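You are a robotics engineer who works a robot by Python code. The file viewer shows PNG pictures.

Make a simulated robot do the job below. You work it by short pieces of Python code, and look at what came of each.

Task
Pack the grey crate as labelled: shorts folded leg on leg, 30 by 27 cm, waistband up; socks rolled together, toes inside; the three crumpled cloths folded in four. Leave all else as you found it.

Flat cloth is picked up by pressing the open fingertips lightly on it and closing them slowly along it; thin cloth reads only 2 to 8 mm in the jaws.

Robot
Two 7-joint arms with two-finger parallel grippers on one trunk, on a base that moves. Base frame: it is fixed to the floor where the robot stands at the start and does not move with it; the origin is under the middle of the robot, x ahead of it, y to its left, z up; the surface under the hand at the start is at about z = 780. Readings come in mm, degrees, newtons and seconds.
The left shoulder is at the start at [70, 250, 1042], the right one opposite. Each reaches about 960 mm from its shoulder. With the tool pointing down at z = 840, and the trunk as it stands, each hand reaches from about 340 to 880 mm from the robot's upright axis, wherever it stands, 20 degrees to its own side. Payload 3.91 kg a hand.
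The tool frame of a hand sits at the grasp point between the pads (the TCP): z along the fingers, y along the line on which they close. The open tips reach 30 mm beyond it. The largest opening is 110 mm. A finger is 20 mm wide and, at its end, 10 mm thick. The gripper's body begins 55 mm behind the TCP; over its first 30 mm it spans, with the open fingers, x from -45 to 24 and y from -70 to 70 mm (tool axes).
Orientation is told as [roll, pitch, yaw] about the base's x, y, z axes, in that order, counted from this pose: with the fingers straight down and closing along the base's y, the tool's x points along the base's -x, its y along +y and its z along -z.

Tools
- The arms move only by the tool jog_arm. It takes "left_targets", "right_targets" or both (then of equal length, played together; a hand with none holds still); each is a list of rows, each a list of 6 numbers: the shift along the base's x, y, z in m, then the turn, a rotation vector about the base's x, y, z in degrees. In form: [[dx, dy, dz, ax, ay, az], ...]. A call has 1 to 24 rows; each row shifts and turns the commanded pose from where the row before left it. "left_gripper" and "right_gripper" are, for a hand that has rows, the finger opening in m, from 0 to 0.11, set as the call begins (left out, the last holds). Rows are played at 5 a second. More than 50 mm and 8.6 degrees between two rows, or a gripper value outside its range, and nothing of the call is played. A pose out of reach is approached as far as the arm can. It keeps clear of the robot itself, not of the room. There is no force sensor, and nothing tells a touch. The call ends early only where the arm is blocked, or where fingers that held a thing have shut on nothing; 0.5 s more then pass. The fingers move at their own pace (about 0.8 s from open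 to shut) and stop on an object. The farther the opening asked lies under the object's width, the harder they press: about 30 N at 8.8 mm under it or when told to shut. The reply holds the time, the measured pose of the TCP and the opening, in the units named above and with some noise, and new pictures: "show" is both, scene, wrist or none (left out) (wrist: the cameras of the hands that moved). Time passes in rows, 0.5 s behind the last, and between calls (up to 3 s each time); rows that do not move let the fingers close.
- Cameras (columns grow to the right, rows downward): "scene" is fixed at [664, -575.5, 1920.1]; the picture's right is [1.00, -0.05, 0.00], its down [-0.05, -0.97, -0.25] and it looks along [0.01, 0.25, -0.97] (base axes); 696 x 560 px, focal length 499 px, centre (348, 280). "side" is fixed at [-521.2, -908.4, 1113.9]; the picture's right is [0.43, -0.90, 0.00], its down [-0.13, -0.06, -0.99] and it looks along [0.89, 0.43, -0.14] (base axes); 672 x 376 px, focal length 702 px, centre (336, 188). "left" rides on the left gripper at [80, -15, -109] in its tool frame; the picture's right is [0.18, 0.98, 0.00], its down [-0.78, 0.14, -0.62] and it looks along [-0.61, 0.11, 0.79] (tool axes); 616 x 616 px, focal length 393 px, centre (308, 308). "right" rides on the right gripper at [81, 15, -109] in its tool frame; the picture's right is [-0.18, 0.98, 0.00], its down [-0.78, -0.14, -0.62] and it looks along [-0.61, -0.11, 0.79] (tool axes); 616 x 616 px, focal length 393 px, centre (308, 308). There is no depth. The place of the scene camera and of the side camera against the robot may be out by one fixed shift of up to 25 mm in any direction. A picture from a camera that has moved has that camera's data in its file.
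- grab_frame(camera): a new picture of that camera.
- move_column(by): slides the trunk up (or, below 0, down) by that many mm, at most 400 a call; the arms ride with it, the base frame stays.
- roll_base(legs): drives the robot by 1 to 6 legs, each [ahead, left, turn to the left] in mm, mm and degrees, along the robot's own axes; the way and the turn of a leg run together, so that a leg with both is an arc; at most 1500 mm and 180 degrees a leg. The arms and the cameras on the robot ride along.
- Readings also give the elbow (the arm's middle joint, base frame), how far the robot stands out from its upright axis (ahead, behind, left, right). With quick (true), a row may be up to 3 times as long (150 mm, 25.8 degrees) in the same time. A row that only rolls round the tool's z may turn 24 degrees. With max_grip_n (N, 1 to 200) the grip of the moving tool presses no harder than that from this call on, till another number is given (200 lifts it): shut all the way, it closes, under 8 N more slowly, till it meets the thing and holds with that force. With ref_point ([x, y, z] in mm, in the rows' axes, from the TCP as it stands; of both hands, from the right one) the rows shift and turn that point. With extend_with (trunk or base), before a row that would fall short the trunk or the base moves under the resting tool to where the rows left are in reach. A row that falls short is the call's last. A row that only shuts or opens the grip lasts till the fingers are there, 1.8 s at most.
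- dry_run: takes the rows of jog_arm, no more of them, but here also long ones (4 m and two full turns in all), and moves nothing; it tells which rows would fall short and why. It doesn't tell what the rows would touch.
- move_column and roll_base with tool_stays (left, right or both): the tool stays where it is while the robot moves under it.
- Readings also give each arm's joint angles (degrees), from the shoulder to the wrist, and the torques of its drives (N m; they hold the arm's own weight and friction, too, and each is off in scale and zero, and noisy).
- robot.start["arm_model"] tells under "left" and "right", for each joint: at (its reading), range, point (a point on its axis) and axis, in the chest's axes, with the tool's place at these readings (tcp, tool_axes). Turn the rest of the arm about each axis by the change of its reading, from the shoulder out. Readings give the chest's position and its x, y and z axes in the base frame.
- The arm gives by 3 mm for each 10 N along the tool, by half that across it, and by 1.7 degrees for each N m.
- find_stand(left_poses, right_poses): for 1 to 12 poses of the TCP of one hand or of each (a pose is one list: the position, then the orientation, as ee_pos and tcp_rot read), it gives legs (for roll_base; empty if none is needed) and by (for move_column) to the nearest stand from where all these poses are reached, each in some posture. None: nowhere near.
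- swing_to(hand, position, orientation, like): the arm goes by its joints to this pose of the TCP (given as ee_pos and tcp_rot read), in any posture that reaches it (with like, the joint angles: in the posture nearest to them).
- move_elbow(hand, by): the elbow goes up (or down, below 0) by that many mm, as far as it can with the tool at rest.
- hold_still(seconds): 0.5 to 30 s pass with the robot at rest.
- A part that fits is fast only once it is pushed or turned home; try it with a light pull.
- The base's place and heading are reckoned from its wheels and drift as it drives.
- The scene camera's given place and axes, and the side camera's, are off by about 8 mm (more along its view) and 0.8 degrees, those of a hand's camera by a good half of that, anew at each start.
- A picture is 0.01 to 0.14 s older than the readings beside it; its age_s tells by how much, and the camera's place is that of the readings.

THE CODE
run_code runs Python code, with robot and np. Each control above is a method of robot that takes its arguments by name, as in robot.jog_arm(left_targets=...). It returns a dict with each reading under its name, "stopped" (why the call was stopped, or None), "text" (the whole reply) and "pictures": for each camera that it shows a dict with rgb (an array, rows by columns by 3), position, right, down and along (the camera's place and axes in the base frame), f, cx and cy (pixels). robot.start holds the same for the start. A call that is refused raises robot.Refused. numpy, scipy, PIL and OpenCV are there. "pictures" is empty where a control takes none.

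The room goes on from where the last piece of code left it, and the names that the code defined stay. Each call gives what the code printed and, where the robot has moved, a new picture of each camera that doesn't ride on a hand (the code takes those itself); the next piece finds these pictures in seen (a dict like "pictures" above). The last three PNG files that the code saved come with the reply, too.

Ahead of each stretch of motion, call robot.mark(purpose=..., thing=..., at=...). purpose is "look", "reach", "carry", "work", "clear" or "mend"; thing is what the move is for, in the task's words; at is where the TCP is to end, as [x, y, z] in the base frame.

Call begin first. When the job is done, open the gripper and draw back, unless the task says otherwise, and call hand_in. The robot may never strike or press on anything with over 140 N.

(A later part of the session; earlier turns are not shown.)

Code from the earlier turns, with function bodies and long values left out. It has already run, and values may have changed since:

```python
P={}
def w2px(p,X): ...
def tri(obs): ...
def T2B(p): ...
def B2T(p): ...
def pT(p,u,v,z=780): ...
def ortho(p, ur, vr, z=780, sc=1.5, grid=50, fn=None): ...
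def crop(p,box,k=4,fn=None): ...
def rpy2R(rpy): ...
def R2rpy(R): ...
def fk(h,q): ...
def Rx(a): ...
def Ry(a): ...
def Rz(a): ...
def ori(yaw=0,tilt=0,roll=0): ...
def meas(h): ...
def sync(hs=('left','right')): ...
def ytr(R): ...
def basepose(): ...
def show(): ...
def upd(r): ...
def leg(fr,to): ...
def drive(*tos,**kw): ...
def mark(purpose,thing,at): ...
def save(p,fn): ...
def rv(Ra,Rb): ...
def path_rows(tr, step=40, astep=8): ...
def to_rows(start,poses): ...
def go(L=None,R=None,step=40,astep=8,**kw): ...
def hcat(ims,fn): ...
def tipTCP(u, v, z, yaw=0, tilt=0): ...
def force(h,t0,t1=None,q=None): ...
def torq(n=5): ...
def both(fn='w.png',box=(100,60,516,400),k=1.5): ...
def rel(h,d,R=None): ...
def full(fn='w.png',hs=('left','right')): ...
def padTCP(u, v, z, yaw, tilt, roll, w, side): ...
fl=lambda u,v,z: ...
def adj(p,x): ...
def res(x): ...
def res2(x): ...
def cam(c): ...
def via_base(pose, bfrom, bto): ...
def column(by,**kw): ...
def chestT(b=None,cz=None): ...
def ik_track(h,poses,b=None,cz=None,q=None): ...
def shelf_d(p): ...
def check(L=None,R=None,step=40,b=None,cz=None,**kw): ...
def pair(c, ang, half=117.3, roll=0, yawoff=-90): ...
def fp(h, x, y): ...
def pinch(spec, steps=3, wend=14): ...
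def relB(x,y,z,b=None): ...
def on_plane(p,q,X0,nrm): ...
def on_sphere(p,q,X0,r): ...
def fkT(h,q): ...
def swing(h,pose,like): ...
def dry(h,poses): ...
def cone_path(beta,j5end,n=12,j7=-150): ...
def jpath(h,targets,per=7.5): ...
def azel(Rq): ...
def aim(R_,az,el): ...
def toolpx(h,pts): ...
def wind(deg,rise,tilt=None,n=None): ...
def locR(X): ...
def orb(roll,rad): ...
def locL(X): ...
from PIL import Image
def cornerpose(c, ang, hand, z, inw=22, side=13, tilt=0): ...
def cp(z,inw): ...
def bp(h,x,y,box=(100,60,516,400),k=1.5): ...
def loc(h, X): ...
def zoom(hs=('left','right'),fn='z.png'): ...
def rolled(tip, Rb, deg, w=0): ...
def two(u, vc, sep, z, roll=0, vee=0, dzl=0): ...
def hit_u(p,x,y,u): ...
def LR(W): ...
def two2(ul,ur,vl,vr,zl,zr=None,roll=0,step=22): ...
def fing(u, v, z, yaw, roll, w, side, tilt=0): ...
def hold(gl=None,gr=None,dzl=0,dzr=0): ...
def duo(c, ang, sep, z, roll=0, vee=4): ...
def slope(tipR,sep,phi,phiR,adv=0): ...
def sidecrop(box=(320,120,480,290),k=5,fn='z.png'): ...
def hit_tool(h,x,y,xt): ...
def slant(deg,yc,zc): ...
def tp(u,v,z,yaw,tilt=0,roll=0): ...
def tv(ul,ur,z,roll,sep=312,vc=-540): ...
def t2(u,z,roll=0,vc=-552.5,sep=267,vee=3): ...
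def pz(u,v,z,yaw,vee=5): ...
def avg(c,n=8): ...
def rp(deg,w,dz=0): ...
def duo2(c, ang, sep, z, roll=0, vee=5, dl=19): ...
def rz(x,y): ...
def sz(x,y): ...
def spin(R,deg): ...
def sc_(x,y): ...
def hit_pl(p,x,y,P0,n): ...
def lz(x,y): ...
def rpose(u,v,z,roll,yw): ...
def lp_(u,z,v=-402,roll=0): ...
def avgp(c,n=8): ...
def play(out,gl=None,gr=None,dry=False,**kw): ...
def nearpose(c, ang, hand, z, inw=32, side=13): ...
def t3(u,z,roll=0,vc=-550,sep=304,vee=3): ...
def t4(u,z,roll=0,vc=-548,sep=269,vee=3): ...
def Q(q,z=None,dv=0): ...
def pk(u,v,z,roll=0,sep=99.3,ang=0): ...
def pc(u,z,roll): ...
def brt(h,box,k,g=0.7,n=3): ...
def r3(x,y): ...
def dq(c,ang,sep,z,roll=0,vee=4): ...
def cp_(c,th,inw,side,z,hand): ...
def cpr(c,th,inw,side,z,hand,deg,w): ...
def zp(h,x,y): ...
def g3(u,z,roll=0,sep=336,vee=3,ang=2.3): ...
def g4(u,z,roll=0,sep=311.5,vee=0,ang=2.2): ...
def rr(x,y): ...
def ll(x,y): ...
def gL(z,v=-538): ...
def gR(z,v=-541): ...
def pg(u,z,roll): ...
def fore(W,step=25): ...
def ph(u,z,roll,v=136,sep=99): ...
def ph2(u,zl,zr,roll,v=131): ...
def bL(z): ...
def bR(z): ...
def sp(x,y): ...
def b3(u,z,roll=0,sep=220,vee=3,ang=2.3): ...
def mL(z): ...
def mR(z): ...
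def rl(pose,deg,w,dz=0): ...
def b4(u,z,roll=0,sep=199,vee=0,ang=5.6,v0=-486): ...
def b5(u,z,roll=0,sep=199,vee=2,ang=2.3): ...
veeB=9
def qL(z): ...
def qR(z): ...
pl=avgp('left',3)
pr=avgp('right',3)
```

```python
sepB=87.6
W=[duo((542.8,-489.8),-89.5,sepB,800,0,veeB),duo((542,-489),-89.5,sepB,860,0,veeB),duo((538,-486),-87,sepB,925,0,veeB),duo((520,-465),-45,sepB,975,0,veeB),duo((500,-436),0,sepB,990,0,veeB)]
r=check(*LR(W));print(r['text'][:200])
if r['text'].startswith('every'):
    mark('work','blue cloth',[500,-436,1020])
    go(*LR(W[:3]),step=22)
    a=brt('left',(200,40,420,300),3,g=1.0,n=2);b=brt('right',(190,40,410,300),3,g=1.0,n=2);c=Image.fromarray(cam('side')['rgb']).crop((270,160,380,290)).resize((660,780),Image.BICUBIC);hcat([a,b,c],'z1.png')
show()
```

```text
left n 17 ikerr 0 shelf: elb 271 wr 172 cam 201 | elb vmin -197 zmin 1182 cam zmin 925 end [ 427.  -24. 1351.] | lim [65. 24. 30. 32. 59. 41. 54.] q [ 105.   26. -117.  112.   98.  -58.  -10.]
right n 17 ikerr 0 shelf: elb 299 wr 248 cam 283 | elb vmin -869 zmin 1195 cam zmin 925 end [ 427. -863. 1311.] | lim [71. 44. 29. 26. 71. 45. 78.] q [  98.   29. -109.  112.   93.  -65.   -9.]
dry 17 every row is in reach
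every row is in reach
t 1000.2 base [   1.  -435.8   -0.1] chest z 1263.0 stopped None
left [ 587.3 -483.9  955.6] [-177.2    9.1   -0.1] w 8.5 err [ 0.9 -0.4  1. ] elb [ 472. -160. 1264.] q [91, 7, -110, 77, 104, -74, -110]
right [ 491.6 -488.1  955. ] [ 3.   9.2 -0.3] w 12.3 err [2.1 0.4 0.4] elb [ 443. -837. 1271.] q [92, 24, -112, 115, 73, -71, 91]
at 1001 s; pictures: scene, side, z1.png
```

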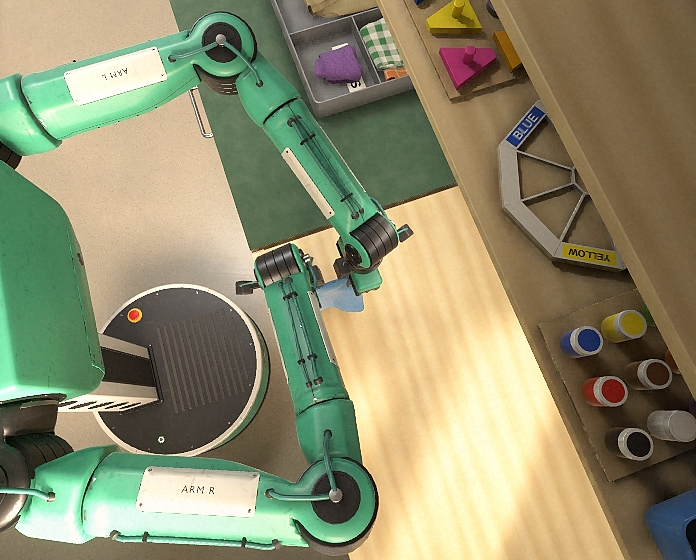

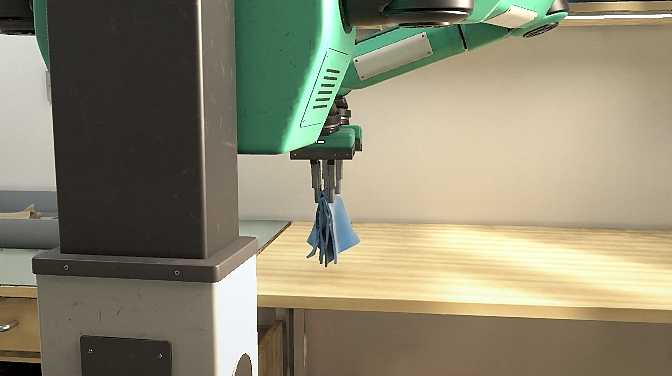

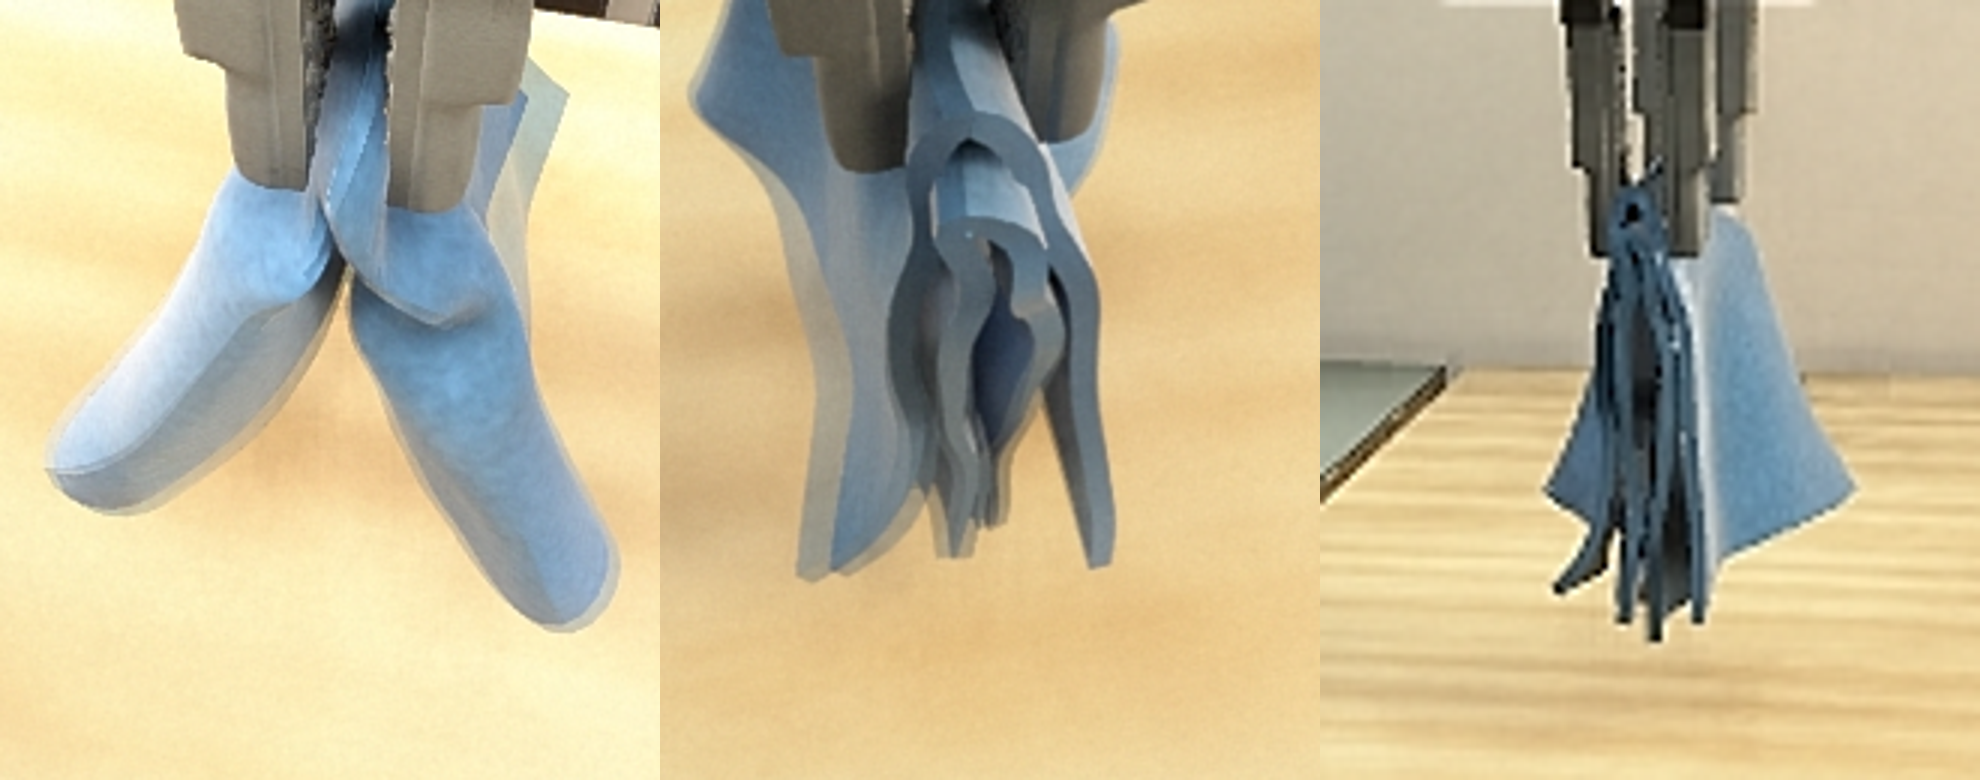

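```python
mark('carry','blue cloth',[630,112,1020])
go(*LR(W[3:]),step=30,astep=7)
p=cam('scene')
A=np.array([pT(p,*q,250) for q in[(138.5,166),(164,272)]]);Bq=np.array([pT(p,*q,250) for q in[(134,315),(161,439)]])
d=Rz(1.15)@(A.mean(0)-Bq.mean(0));print(d.round(),np.degrees(np.arctan2(*(Bq[0]-Bq[1])[1::-1])))
b=basepose();tgt=(b[0]+min(d[0],132)-4,b[1]+d[1],0);print(tgt)
drive(tgt);show();full('w.png');sidecrop((20,110,180,250),6,'z.png')
```

```text
[130. 537.  -0.] 88.71508938778818
(np.float64(126.6482364663321), np.float64(101.34615565774186), 0)
t 1007.9 base [128.4  83.9   0. ] chest z 1262.4 stopped None
left [ 627.8  134.3 1019.9] [-90.1   9.2   0.1] w 7.8 err [0. 0. 0.] elb [ 553.  497. 1363.] q [107, 26, -119, 113, 98, -56, -9]
right [ 629.5   38.7 1019.5] [89.8  9.  -0.1] w 9.9 err [0. 0. 0.] elb [ 555. -339. 1312.] q [99, 28, -108, 112, 93, -65, -8]
at 1009 s; pictures: scene, side, w.png, z.png
```

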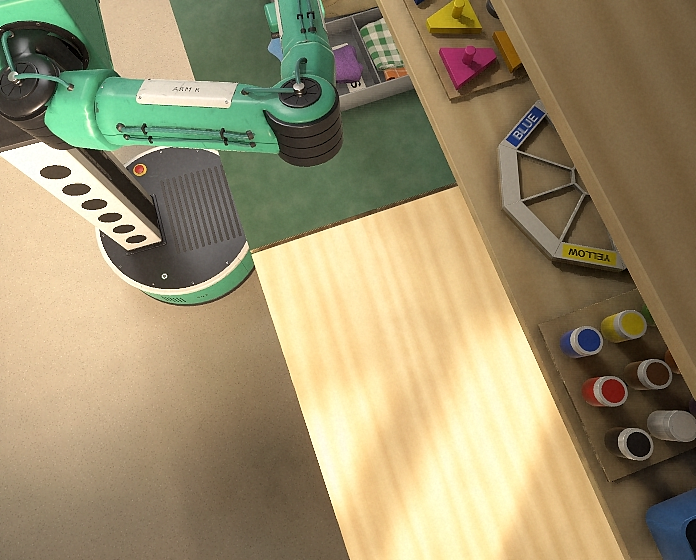

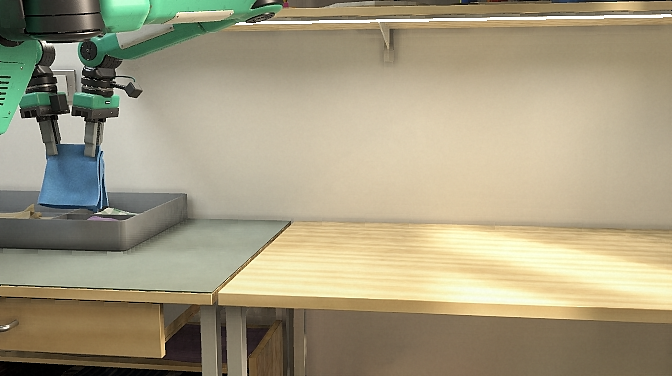

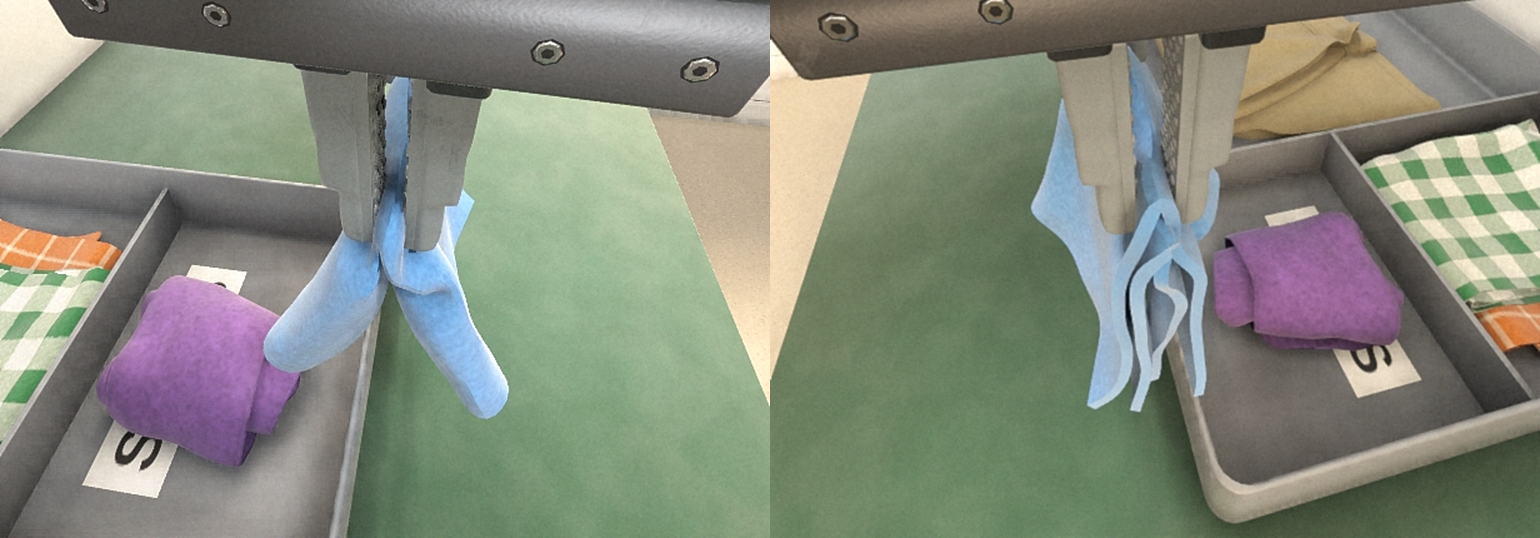

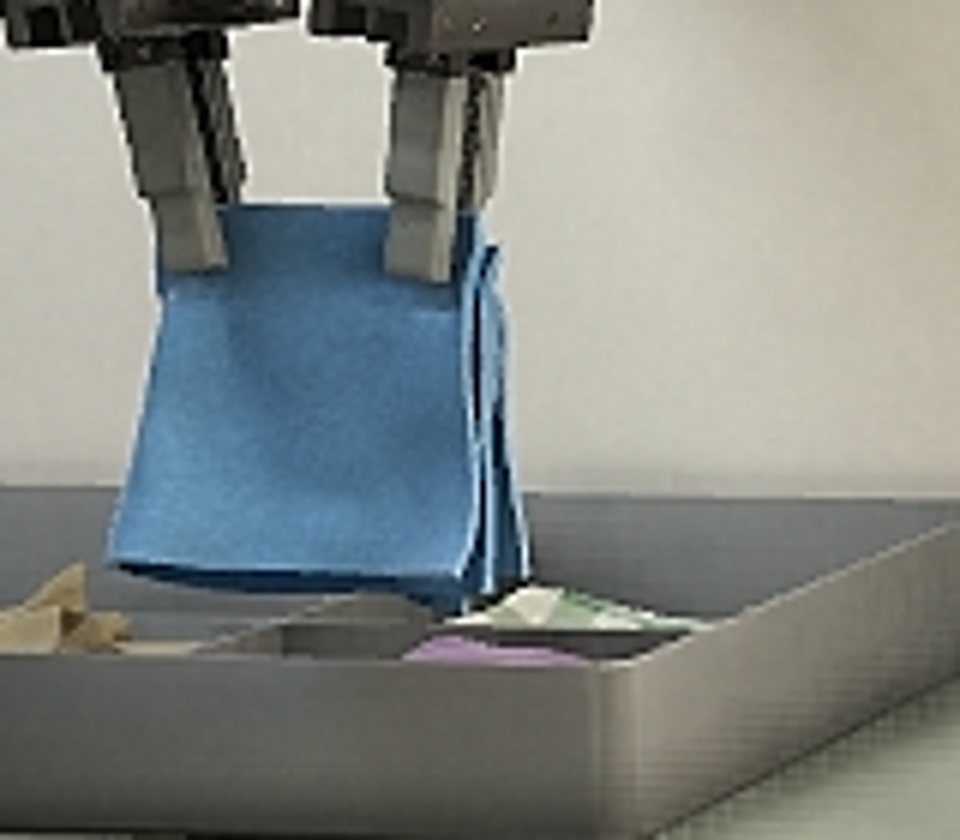

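```python
for nm,h,q,z in[('div/right wall top','left',(166,187),833),('div/left div top','right',(1331,133),833),('div/right wall','right',(1531,405),833),('rim right a','left',(0,152),847),('left div b','right',(1538,97),833)]:
    print(nm,h,pT(P[h],*fp(h,*q),z).round())
def pb(u,z,roll,ang=2): return duo((u,130+(u-950)*0.03),ang,sepB,z,roll,veeB)
W=[duo((680,98),1,sepB,988,16,veeB),duo((760,115),2,sepB,980,36,veeB),pb(850,965,48),pb(930,945,56),pb(965,928,58)]
W2=[pb(960,912,58),pb(935,890,52),pb(905,858,42),pb(885,830,32)]
r=check(*LR(W+W2));print(r['text'][:200]);fore(W)
```

```text
div/right wall top left [820.   7. 833.]
div/left div top right [813. 225. 833.]
div/right wall right [820.  -1. 833.]
rim right a left [952.   9. 847.]
left div b right [1018.  233.  833.]
left n 18 ikerr 0 shelf: elb 151 wr 132 cam 183 | elb vmin 414 zmin 1237 cam zmin 936 end [ 591.  414. 1262.] | lim [ 61.  36.  11.  30.  74.  62. 148.] q [  92.   13. -136.   75.   60.  -28.    2.]
right n 18 ikerr 0 shelf: elb 155 wr 131 cam 180 | elb vmin -333 zmin 1200 cam zmin 936 end [ 593. -212. 1210.] | lim [ 70.  32.  26.  32.  79.  53. 159.] q [  84.    9. -121.   68.   61.  -37.  -11.]
dry 18 every row is in reach
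every row is in reach
left [132, 138, 140, 141, 143, 137, 132, 128, 125, 122, 121, 120, 120, 122, 124]
right [131, 137, 138, 139, 140, 135, 132, 129, 127, 126, 126, 128, 130, 133, 138]
at 1009 s; pictures: scene, side
```

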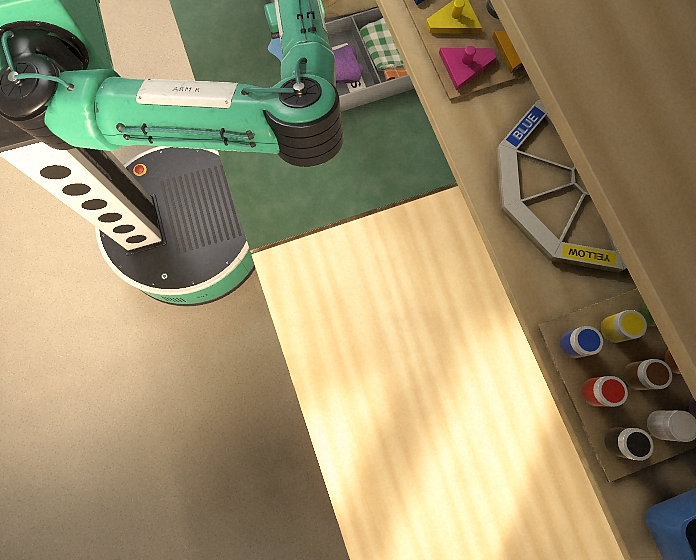

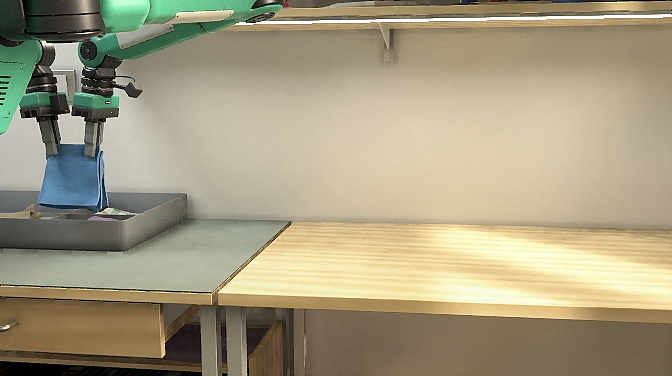

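```python
mark('carry','blue cloth',[870,128,850])
go(*LR(W),step=28)
show();full('w.png');sidecrop((60,130,200,250),7,'z.png')
```

```text
t 1012.5 base [128.3  84.    0. ] chest z 1260.6 stopped None
left [938.5 178.9 943. ] [-95.9   5.   58.1] w 7.5 err [ 0.3  0.8 -0.7] elb [ 583.  449. 1251.] q [90, 19, -125, 77, 19, -39, 22]
right [940.9  83.7 942.5] [ 99.7   4.7 -58.2] w 9.8 err [-0.7  2.6 -1.2] elb [ 590. -228. 1209.] q [84, 12, -114, 70, 21, -41, 10]
at 1014 s; pictures: scene, side, w.png, z.png
```

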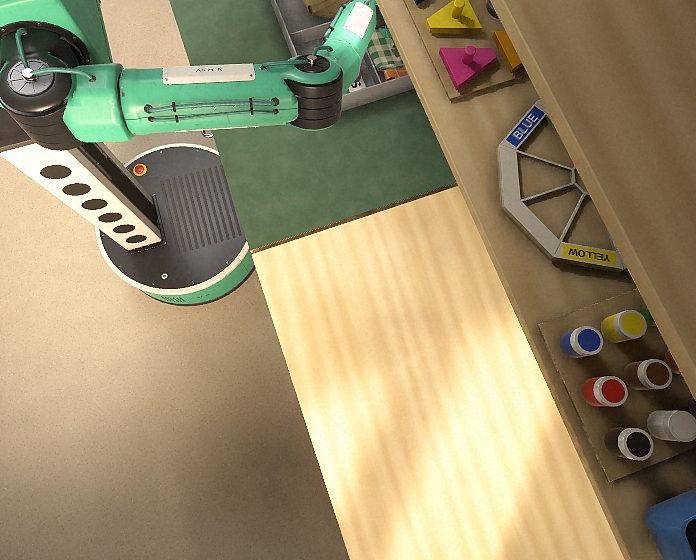

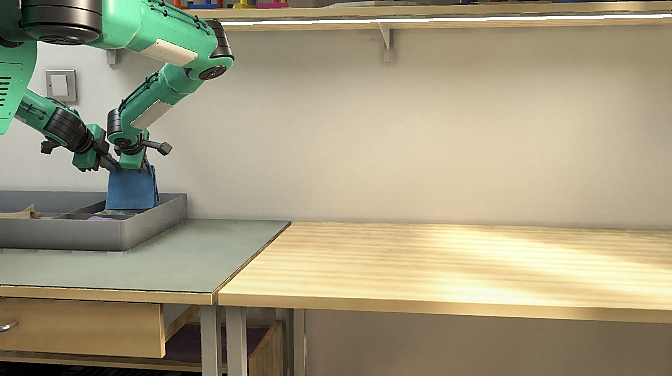

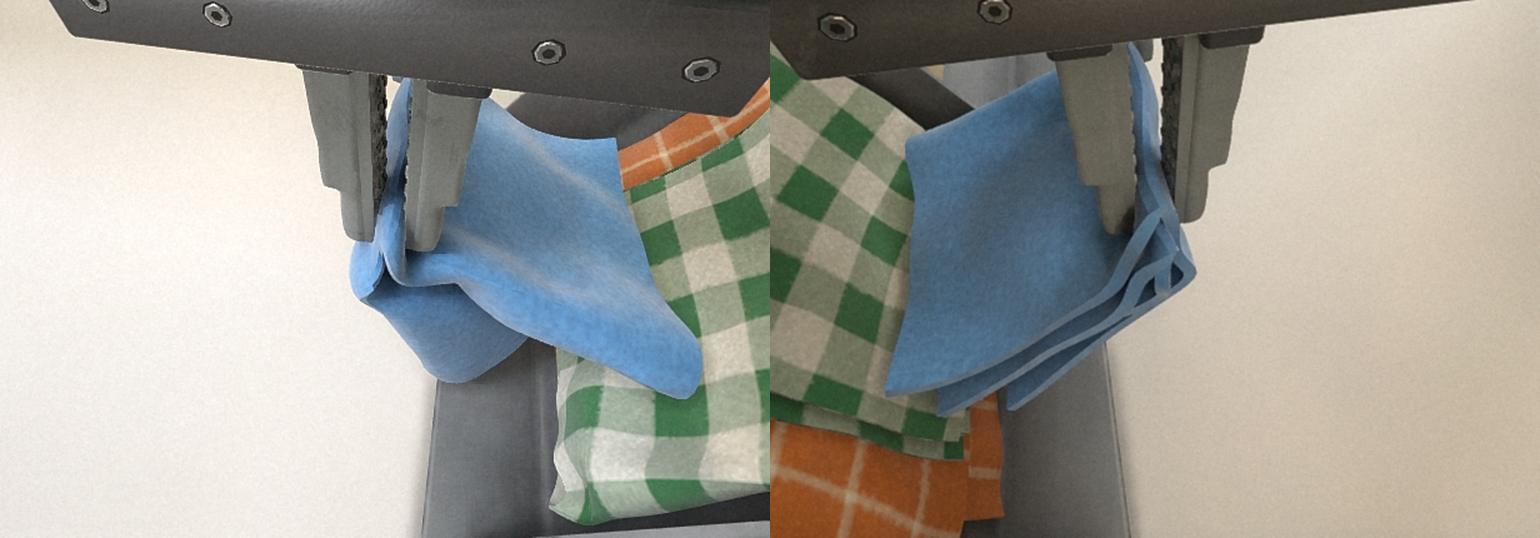

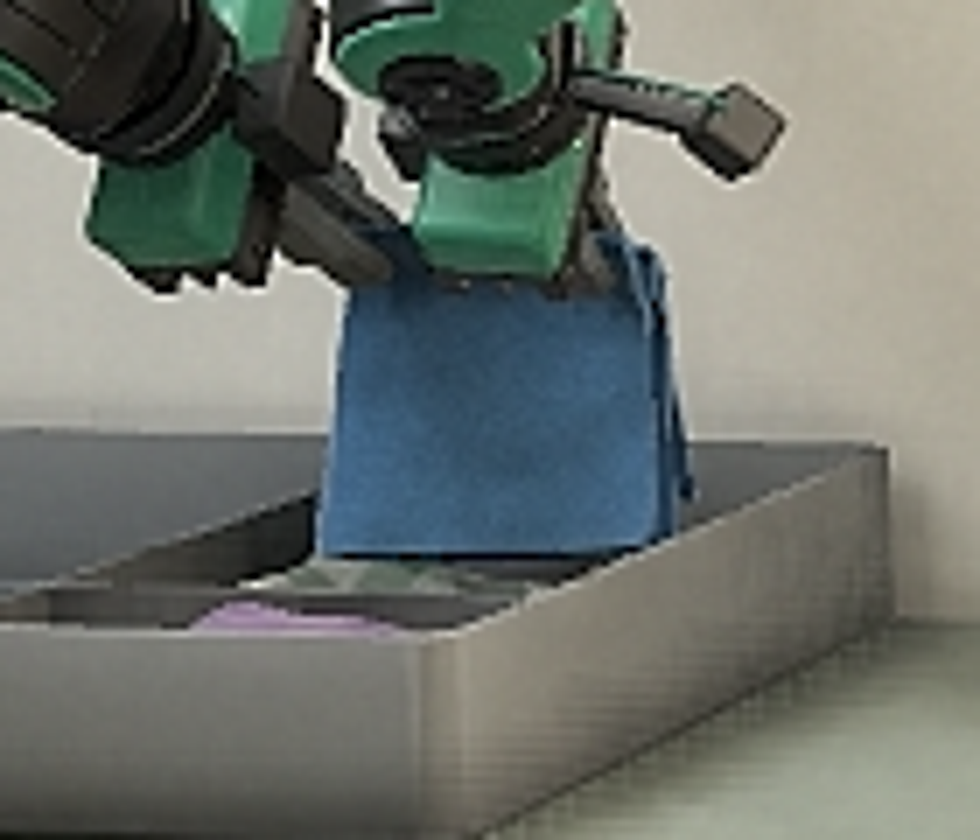

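```python
for nm,a,b in[('near half left',(700,370),(908,142)),('near half right',(616,139),(886,394))]:
    X,e=tri([(P['left'],*fp('left',*a)),(P['right'],*fp('right',*b))]);print(nm,B2T(X).round(),e)
for z in(815,830,850,870):print(z,'far half left',pT(P['left'],*fp('left',455,382),z).round(),'far half right',pT(P['right'],*fp('right',1008,408),z).round(),'inner',pT(P['right'],*fp('right',940,415),z).round())
print('green far corners',pT(P['left'],*fp('left',550,505),800).round(),pT(P['right'],*fp('right',962,458),793).round())
```

```text
near half left [938. 186. 813.] [array([-3.5,  0.2]), array([-2.2, -0.5])]
near half right [953.  62. 818.] [array([ 3.9, -0.7]), array([6.3, 0.2])]
815 far half left [1072.  162.  815.] far half right [1014.   73.  815.] inner [981.  62. 815.]
830 far half left [1052.  172.  830.] far half right [1000.   64.  830.] inner [969.  55. 830.]
850 far half left [1026.  185.  850.] far half right [981.  53. 850.] inner [955.  44. 850.]
870 far half left [1000.  199.  870.] far half right [962.  41. 870.] inner [940.  34. 870.]
green far corners [1021.  217.  800.] [1011.   60.  793.]
at 1014 s; pictures: none, as the robot has not moved
```

```python
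def pb(u,z,roll,ang=2): return duo((u,133+(u-950)*0.02),ang,sepB,z,roll,veeB)
W=[pb(990,938,58,0),pb(1026,938,58,-3),pb(1027,922,58,-3)]
W2=[pb(1008,915,57,-2),pb(986,905,55,0),pb(960,888,50,1)]
W3=[pb(930,862,43),pb(906,836,35),pb(893,822,30)]
r=check(*LR(W+W2+W3));print(r['text'][:200]);fore(W)
if r['text'].startswith('every'):
    go(*LR(W),step=14);full('w0.png')
    go(*LR(W2),step=12);full('w.png');show()
```

```text
left n 9 ikerr 0 shelf: elb 149 wr 209 cam 258 | elb vmin 401 zmin 1231 cam zmin 930 end [ 593.  401. 1263.] | lim [ 78.  35.   8.  55.  94.  83. 153.] q [  92.   12. -139.   72.   70.  -25.   -5.]
right n 9 ikerr 0 shelf: elb 157 wr 209 cam 258 | elb vmin -211 zmin 1190 cam zmin 930 end [ 592. -204. 1197.] | lim [ 86.  25.  28.  47.  98.  76. 154.] q [  82.    8. -119.   64.   66.  -37.  -18.]
dry 9 every row is in reach
every row is in reach
left [118, 112, 108, 104, 116]
right [135, 130, 129, 129, 140]
t 1018.9 base [128.3  84.    0. ] chest z 1263.2 stopped None
left [936.4 182.1 905.7] [-96.1   6.   50.4] w 7.7 err [-0.1  0.8 -1.3] elb [ 585.  441. 1238.] q [88, 18, -125, 73, 30, -33, 13]
right [937.9  85.9 907. ] [ 98.2   5.9 -50.5] w 9.8 err [-0.2  1.6 -0. ] elb [ 592. -210. 1203.] q [82, 9, -116, 65, 34, -37, 4]
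at 1019 s; pictures: scene, side, w0.png, w.png
```

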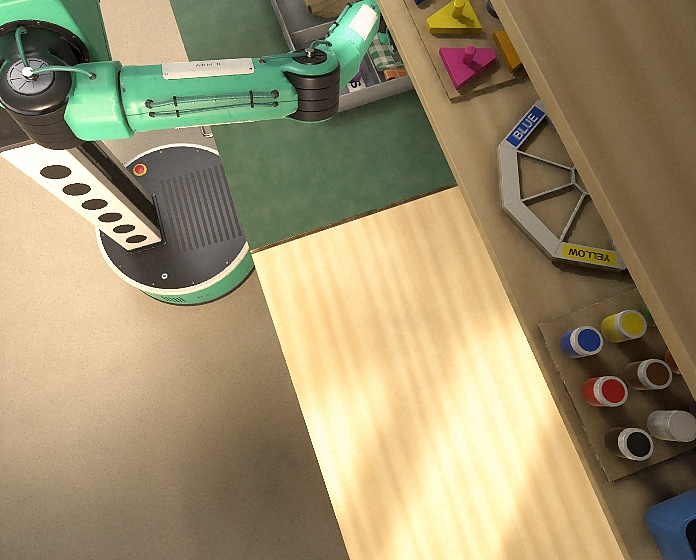

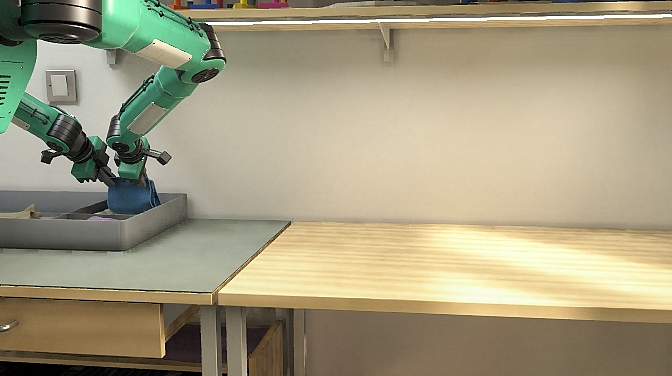

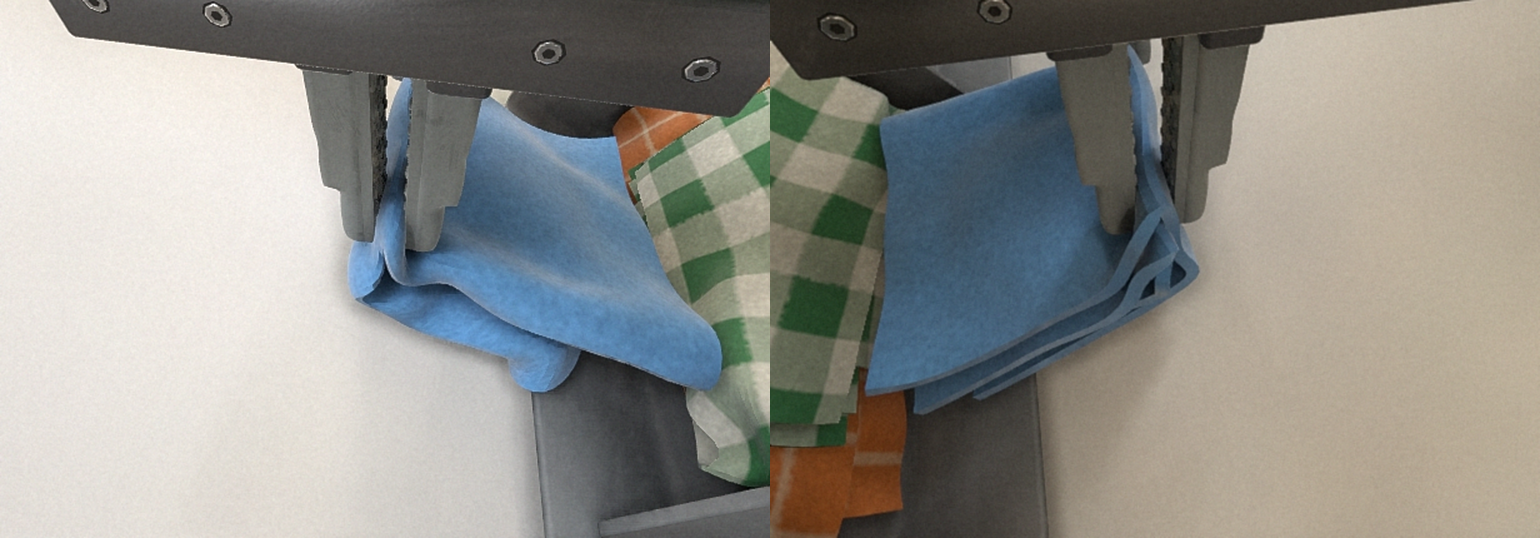

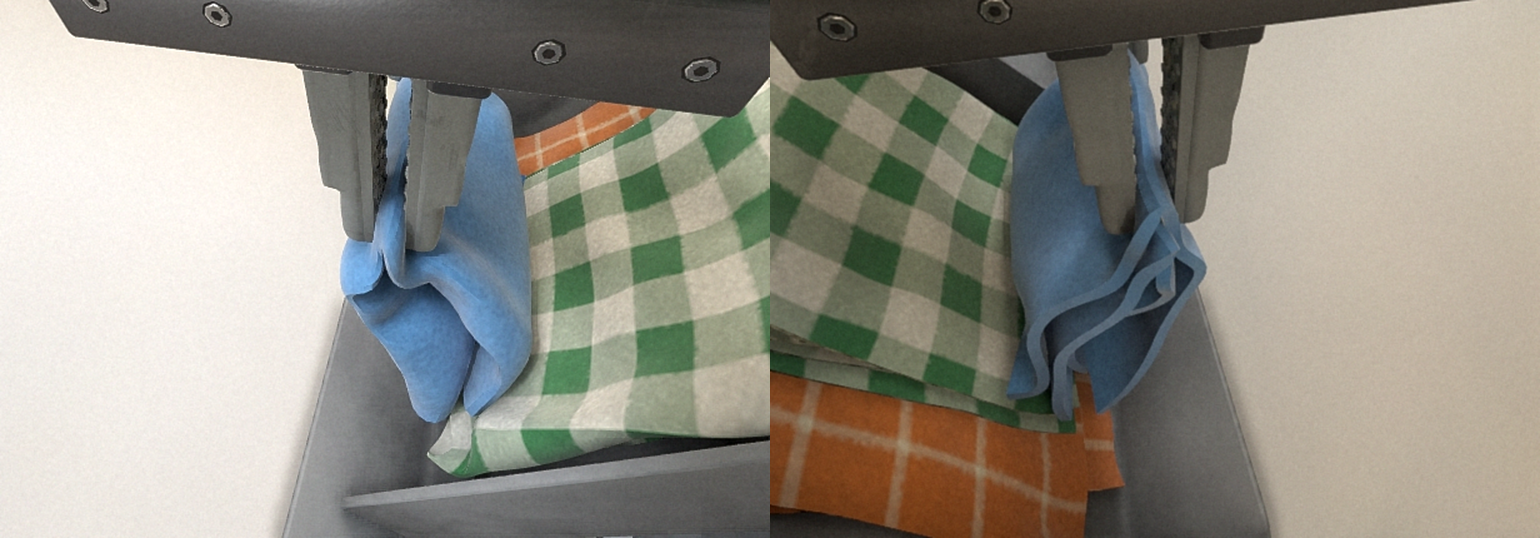

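```python
print([pT(P['right'],*fp('right',*q),794).round() for q in[(1008,393),(1060,420),(1100,411)]],pT(P['left'],*fp('left',472,414),812).round(),pT(P['left'],*fp('left',435,421),812).round())
W=[pb(944,890,47),pb(926,885,43),pb(908,872,38)]
r=check(*LR(W));print(r['text'][:100])
go(*LR(W),step=10);full('w.png');show()
```

```text
[array([976.,  68., 794.]), array([1002.,   62.,  794.]), array([1025.,   70.,  794.])] [989. 207. 812.] [1008.  207.  812.]
left n 3 ikerr 0 shelf: elb 156 wr 218 cam 286 | elb vmin 436 zmin 1249 cam zmin 970 end [ 586.  436. 1267.] | lim [ 78.  40.  17.  67. 113.  81. 161.] q [  92.   17. -130.   77.   51.  -32.    4.]
right n 3 ikerr 0 shelf: elb 154 wr 218 cam 286 | elb vmin -218 zmin 1212 cam zmin 970 end [ 593. -218. 1222.] | lim [ 85.  32.  28.  64. 111.  77. 165.] q [  85.   10. -119.   70.   53.  -38.   -7.]
dry 3 every row is in reach
every row is in reach
t 1021.5 base [128.3  84.    0. ] chest z 1261.8 stopped None
left [888.3 180.7 895.4] [-93.8   6.9  38.6] w 7.5 err [0.2 0.7 0.1] elb [ 582.  454. 1251.] q [90, 20, -125, 79, 49, -36, 1]
right [891.5  84.5 894.5] [ 97.8   7.1 -38.2] w 9.6 err [ 0.   1.5 -0.8] elb [ 593. -221. 1224.] q [86, 10, -119, 71, 52, -39, -6]
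at 1022 s; pictures: scene, side, w.png
```

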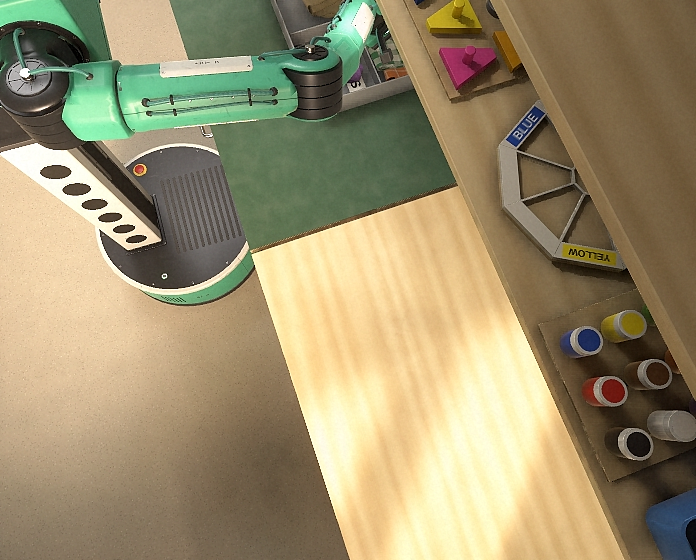

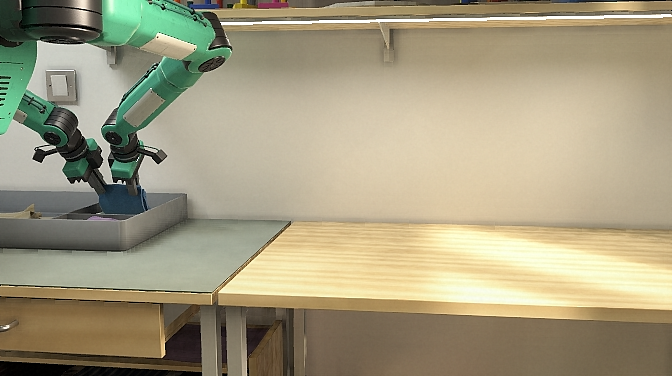

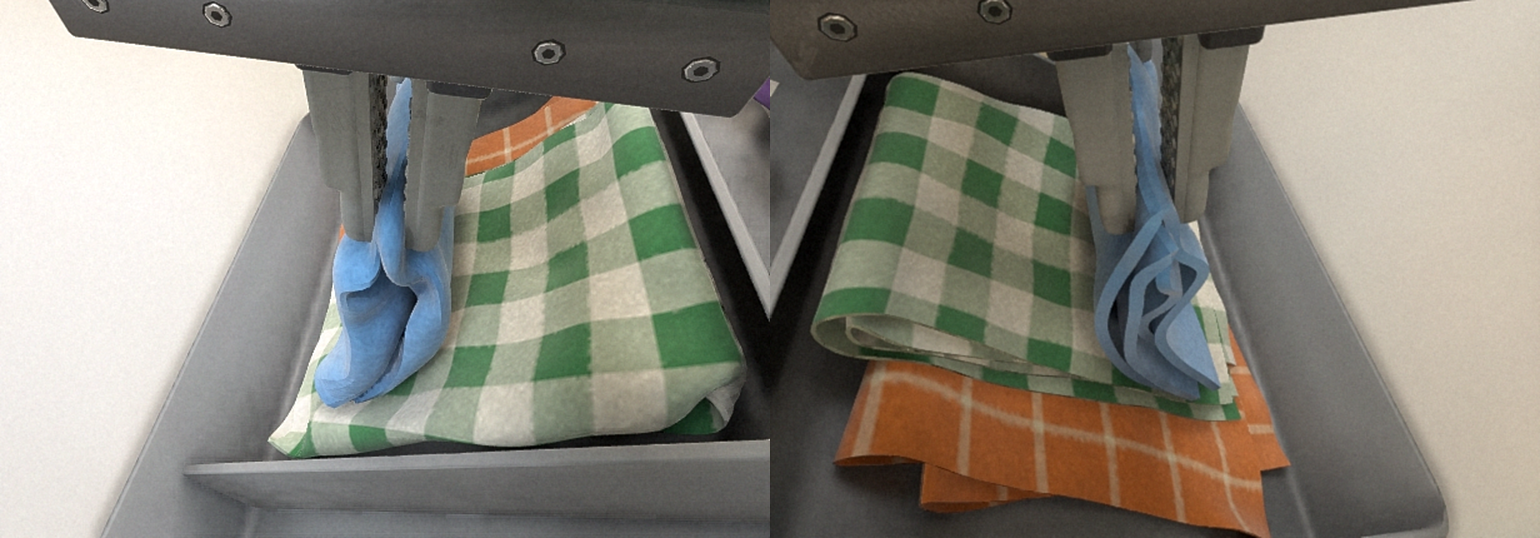

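```python
show()
full('w.png')
sidecrop()
W=[pb(893,850,33),pb(882,830,28),pb(876,820,24)]
print(check(*LR(W))['text'][:200]); fore(W)
p=avgp('scene',6); ortho(p,(600,1100),(-100,400),z=810,sc=1.6,fn='o.png')
```

```text
t 1021.5 base [128.3  84.    0. ] chest z 1261.8 stopped None
left [888.3 180.7 895.4] [-93.8   6.9  38.6] w 7.5 err [0.2 0.7 0.1] elb [ 582.  454. 1251.] q [90, 20, -125, 79, 49, -36, 1]
right [891.5  84.5 894.5] [ 97.8   7.1 -38.2] w 9.6 err [ 0.   1.5 -0.8] elb [ 593. -221. 1224.] q [86, 10, -119, 71, 52, -39, -6]
left n 3 ikerr 0 shelf: elb 158 wr 230 cam 307 | elb vmin 431 zmin 1236 cam zmin 934 end [ 586.  431. 1236.] | lim [ 81.  39.  19.  68.  87.  81. 153.] q [  88.   16. -127.   72.   77.  -34.  -19.]
right n 3 ikerr 0 shelf: elb 156 wr 230 cam 307 | elb vmin -215 zmin 1200 cam zmin 934 end [ 592. -205. 1200.] | lim [ 86.  31.  28.  62.  88.  75. 147.] q [  82.    8. -118.   64.   76.  -40.  -25.]
dry 3 every row is in reach
every row is in reach
left [130, 132, 133]
right [138, 144, 147]
at 1022 s; pictures: scene, side, w.png, z.png, o.png
```

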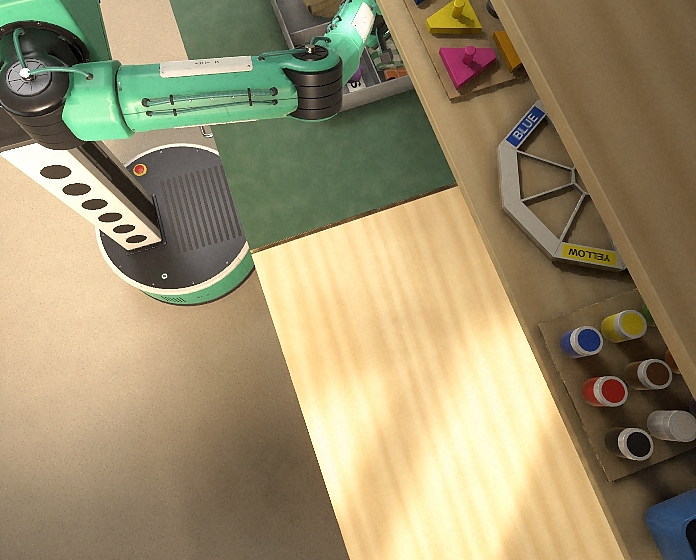

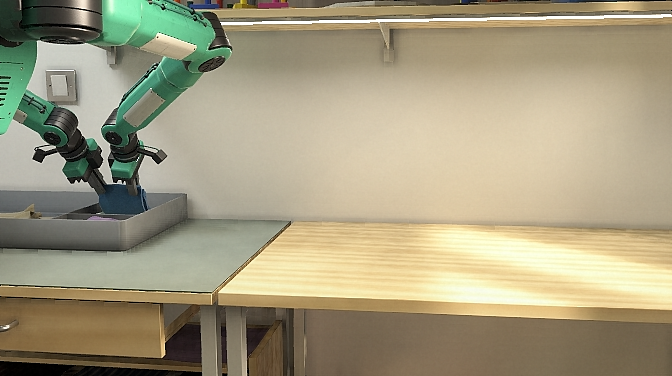

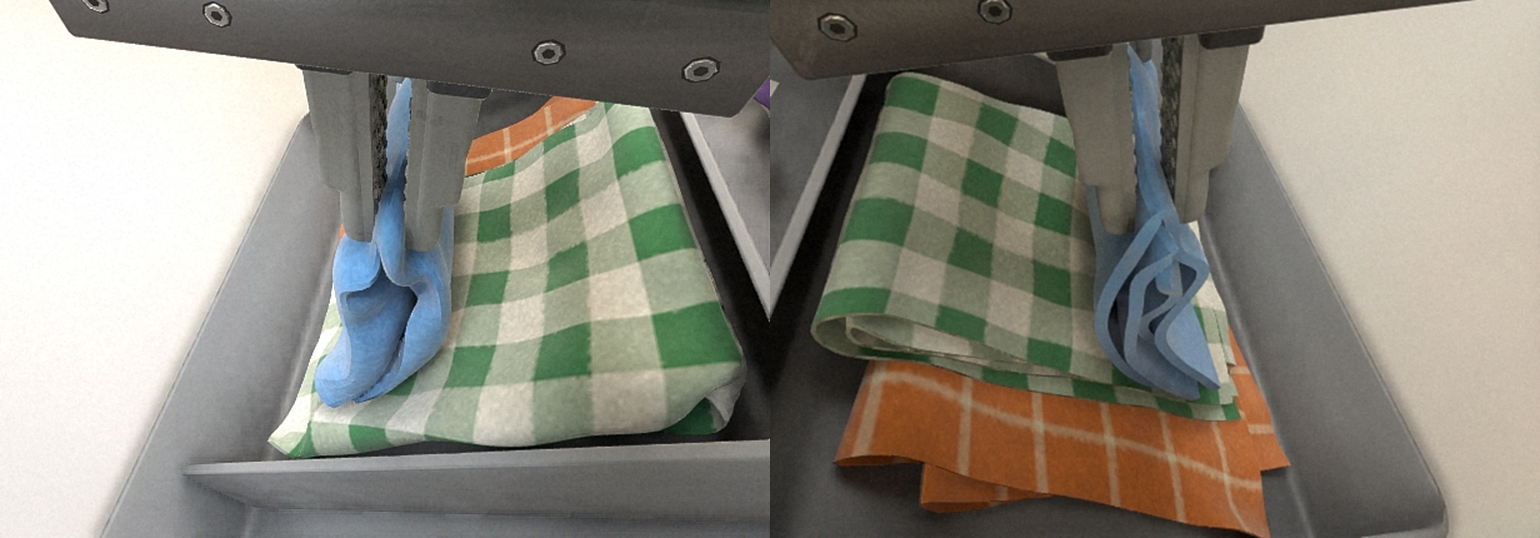

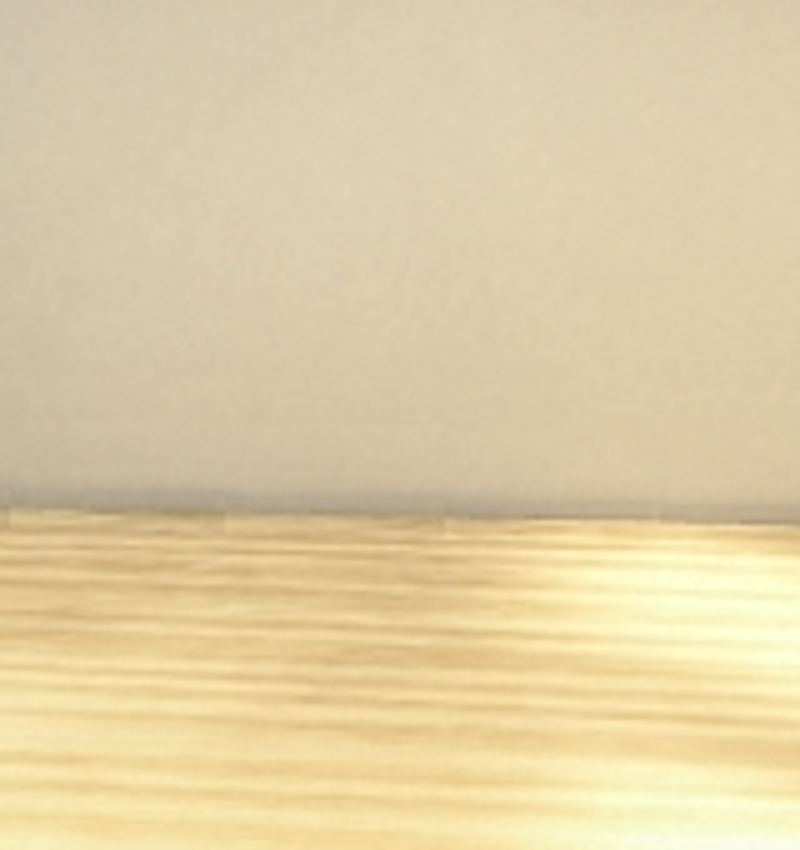

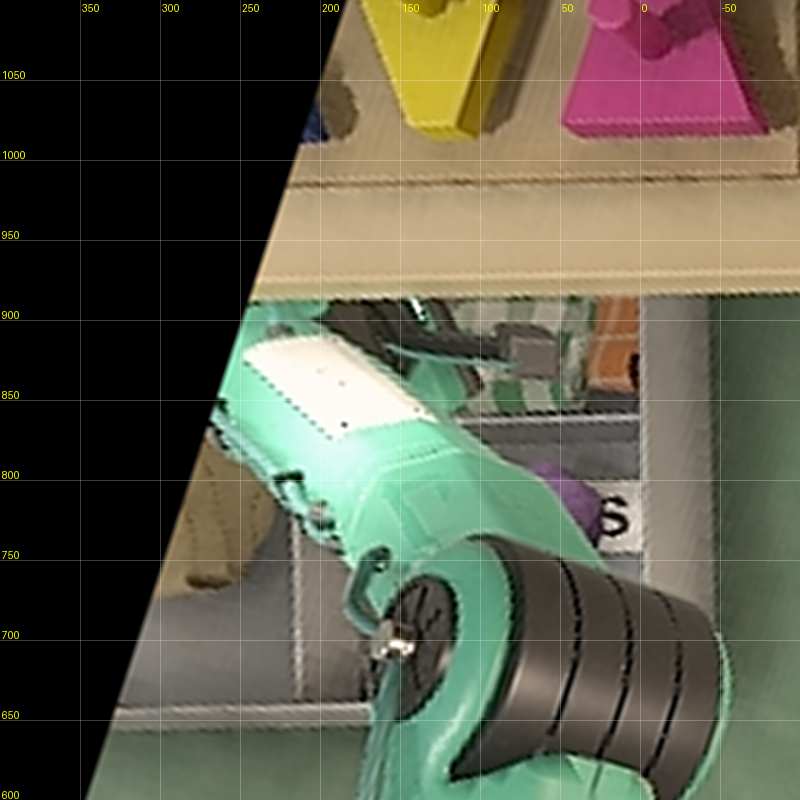

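```python
mark('carry','blue cloth',(865,132,848))
W=[pb(893,850,33),pb(882,832,28),pb(876,822,25)]
go(*LR(W),step=20)
show(); full('w.png'); sidecrop((20,120,220,260),5)
```

```text
t 1022.9 base [128.3  84.    0. ] chest z 1263.6 stopped None
left [862.7 180.8 848.2] [-91.8   8.2  25.5] w 7.4 err [ 0.9  1.2 -0.7] elb [ 583.  446. 1228.] q [86, 18, -124, 74, 70, -36, -16]
right [865.   84.2 848.4] [ 96.    8.3 -25.6] w 9.4 err [-0.1  1.6 -0.5] elb [ 592. -208. 1206.] q [83, 9, -119, 66, 72, -40, -21]
at 1023 s; pictures: scene, side, w.png, z.png
```

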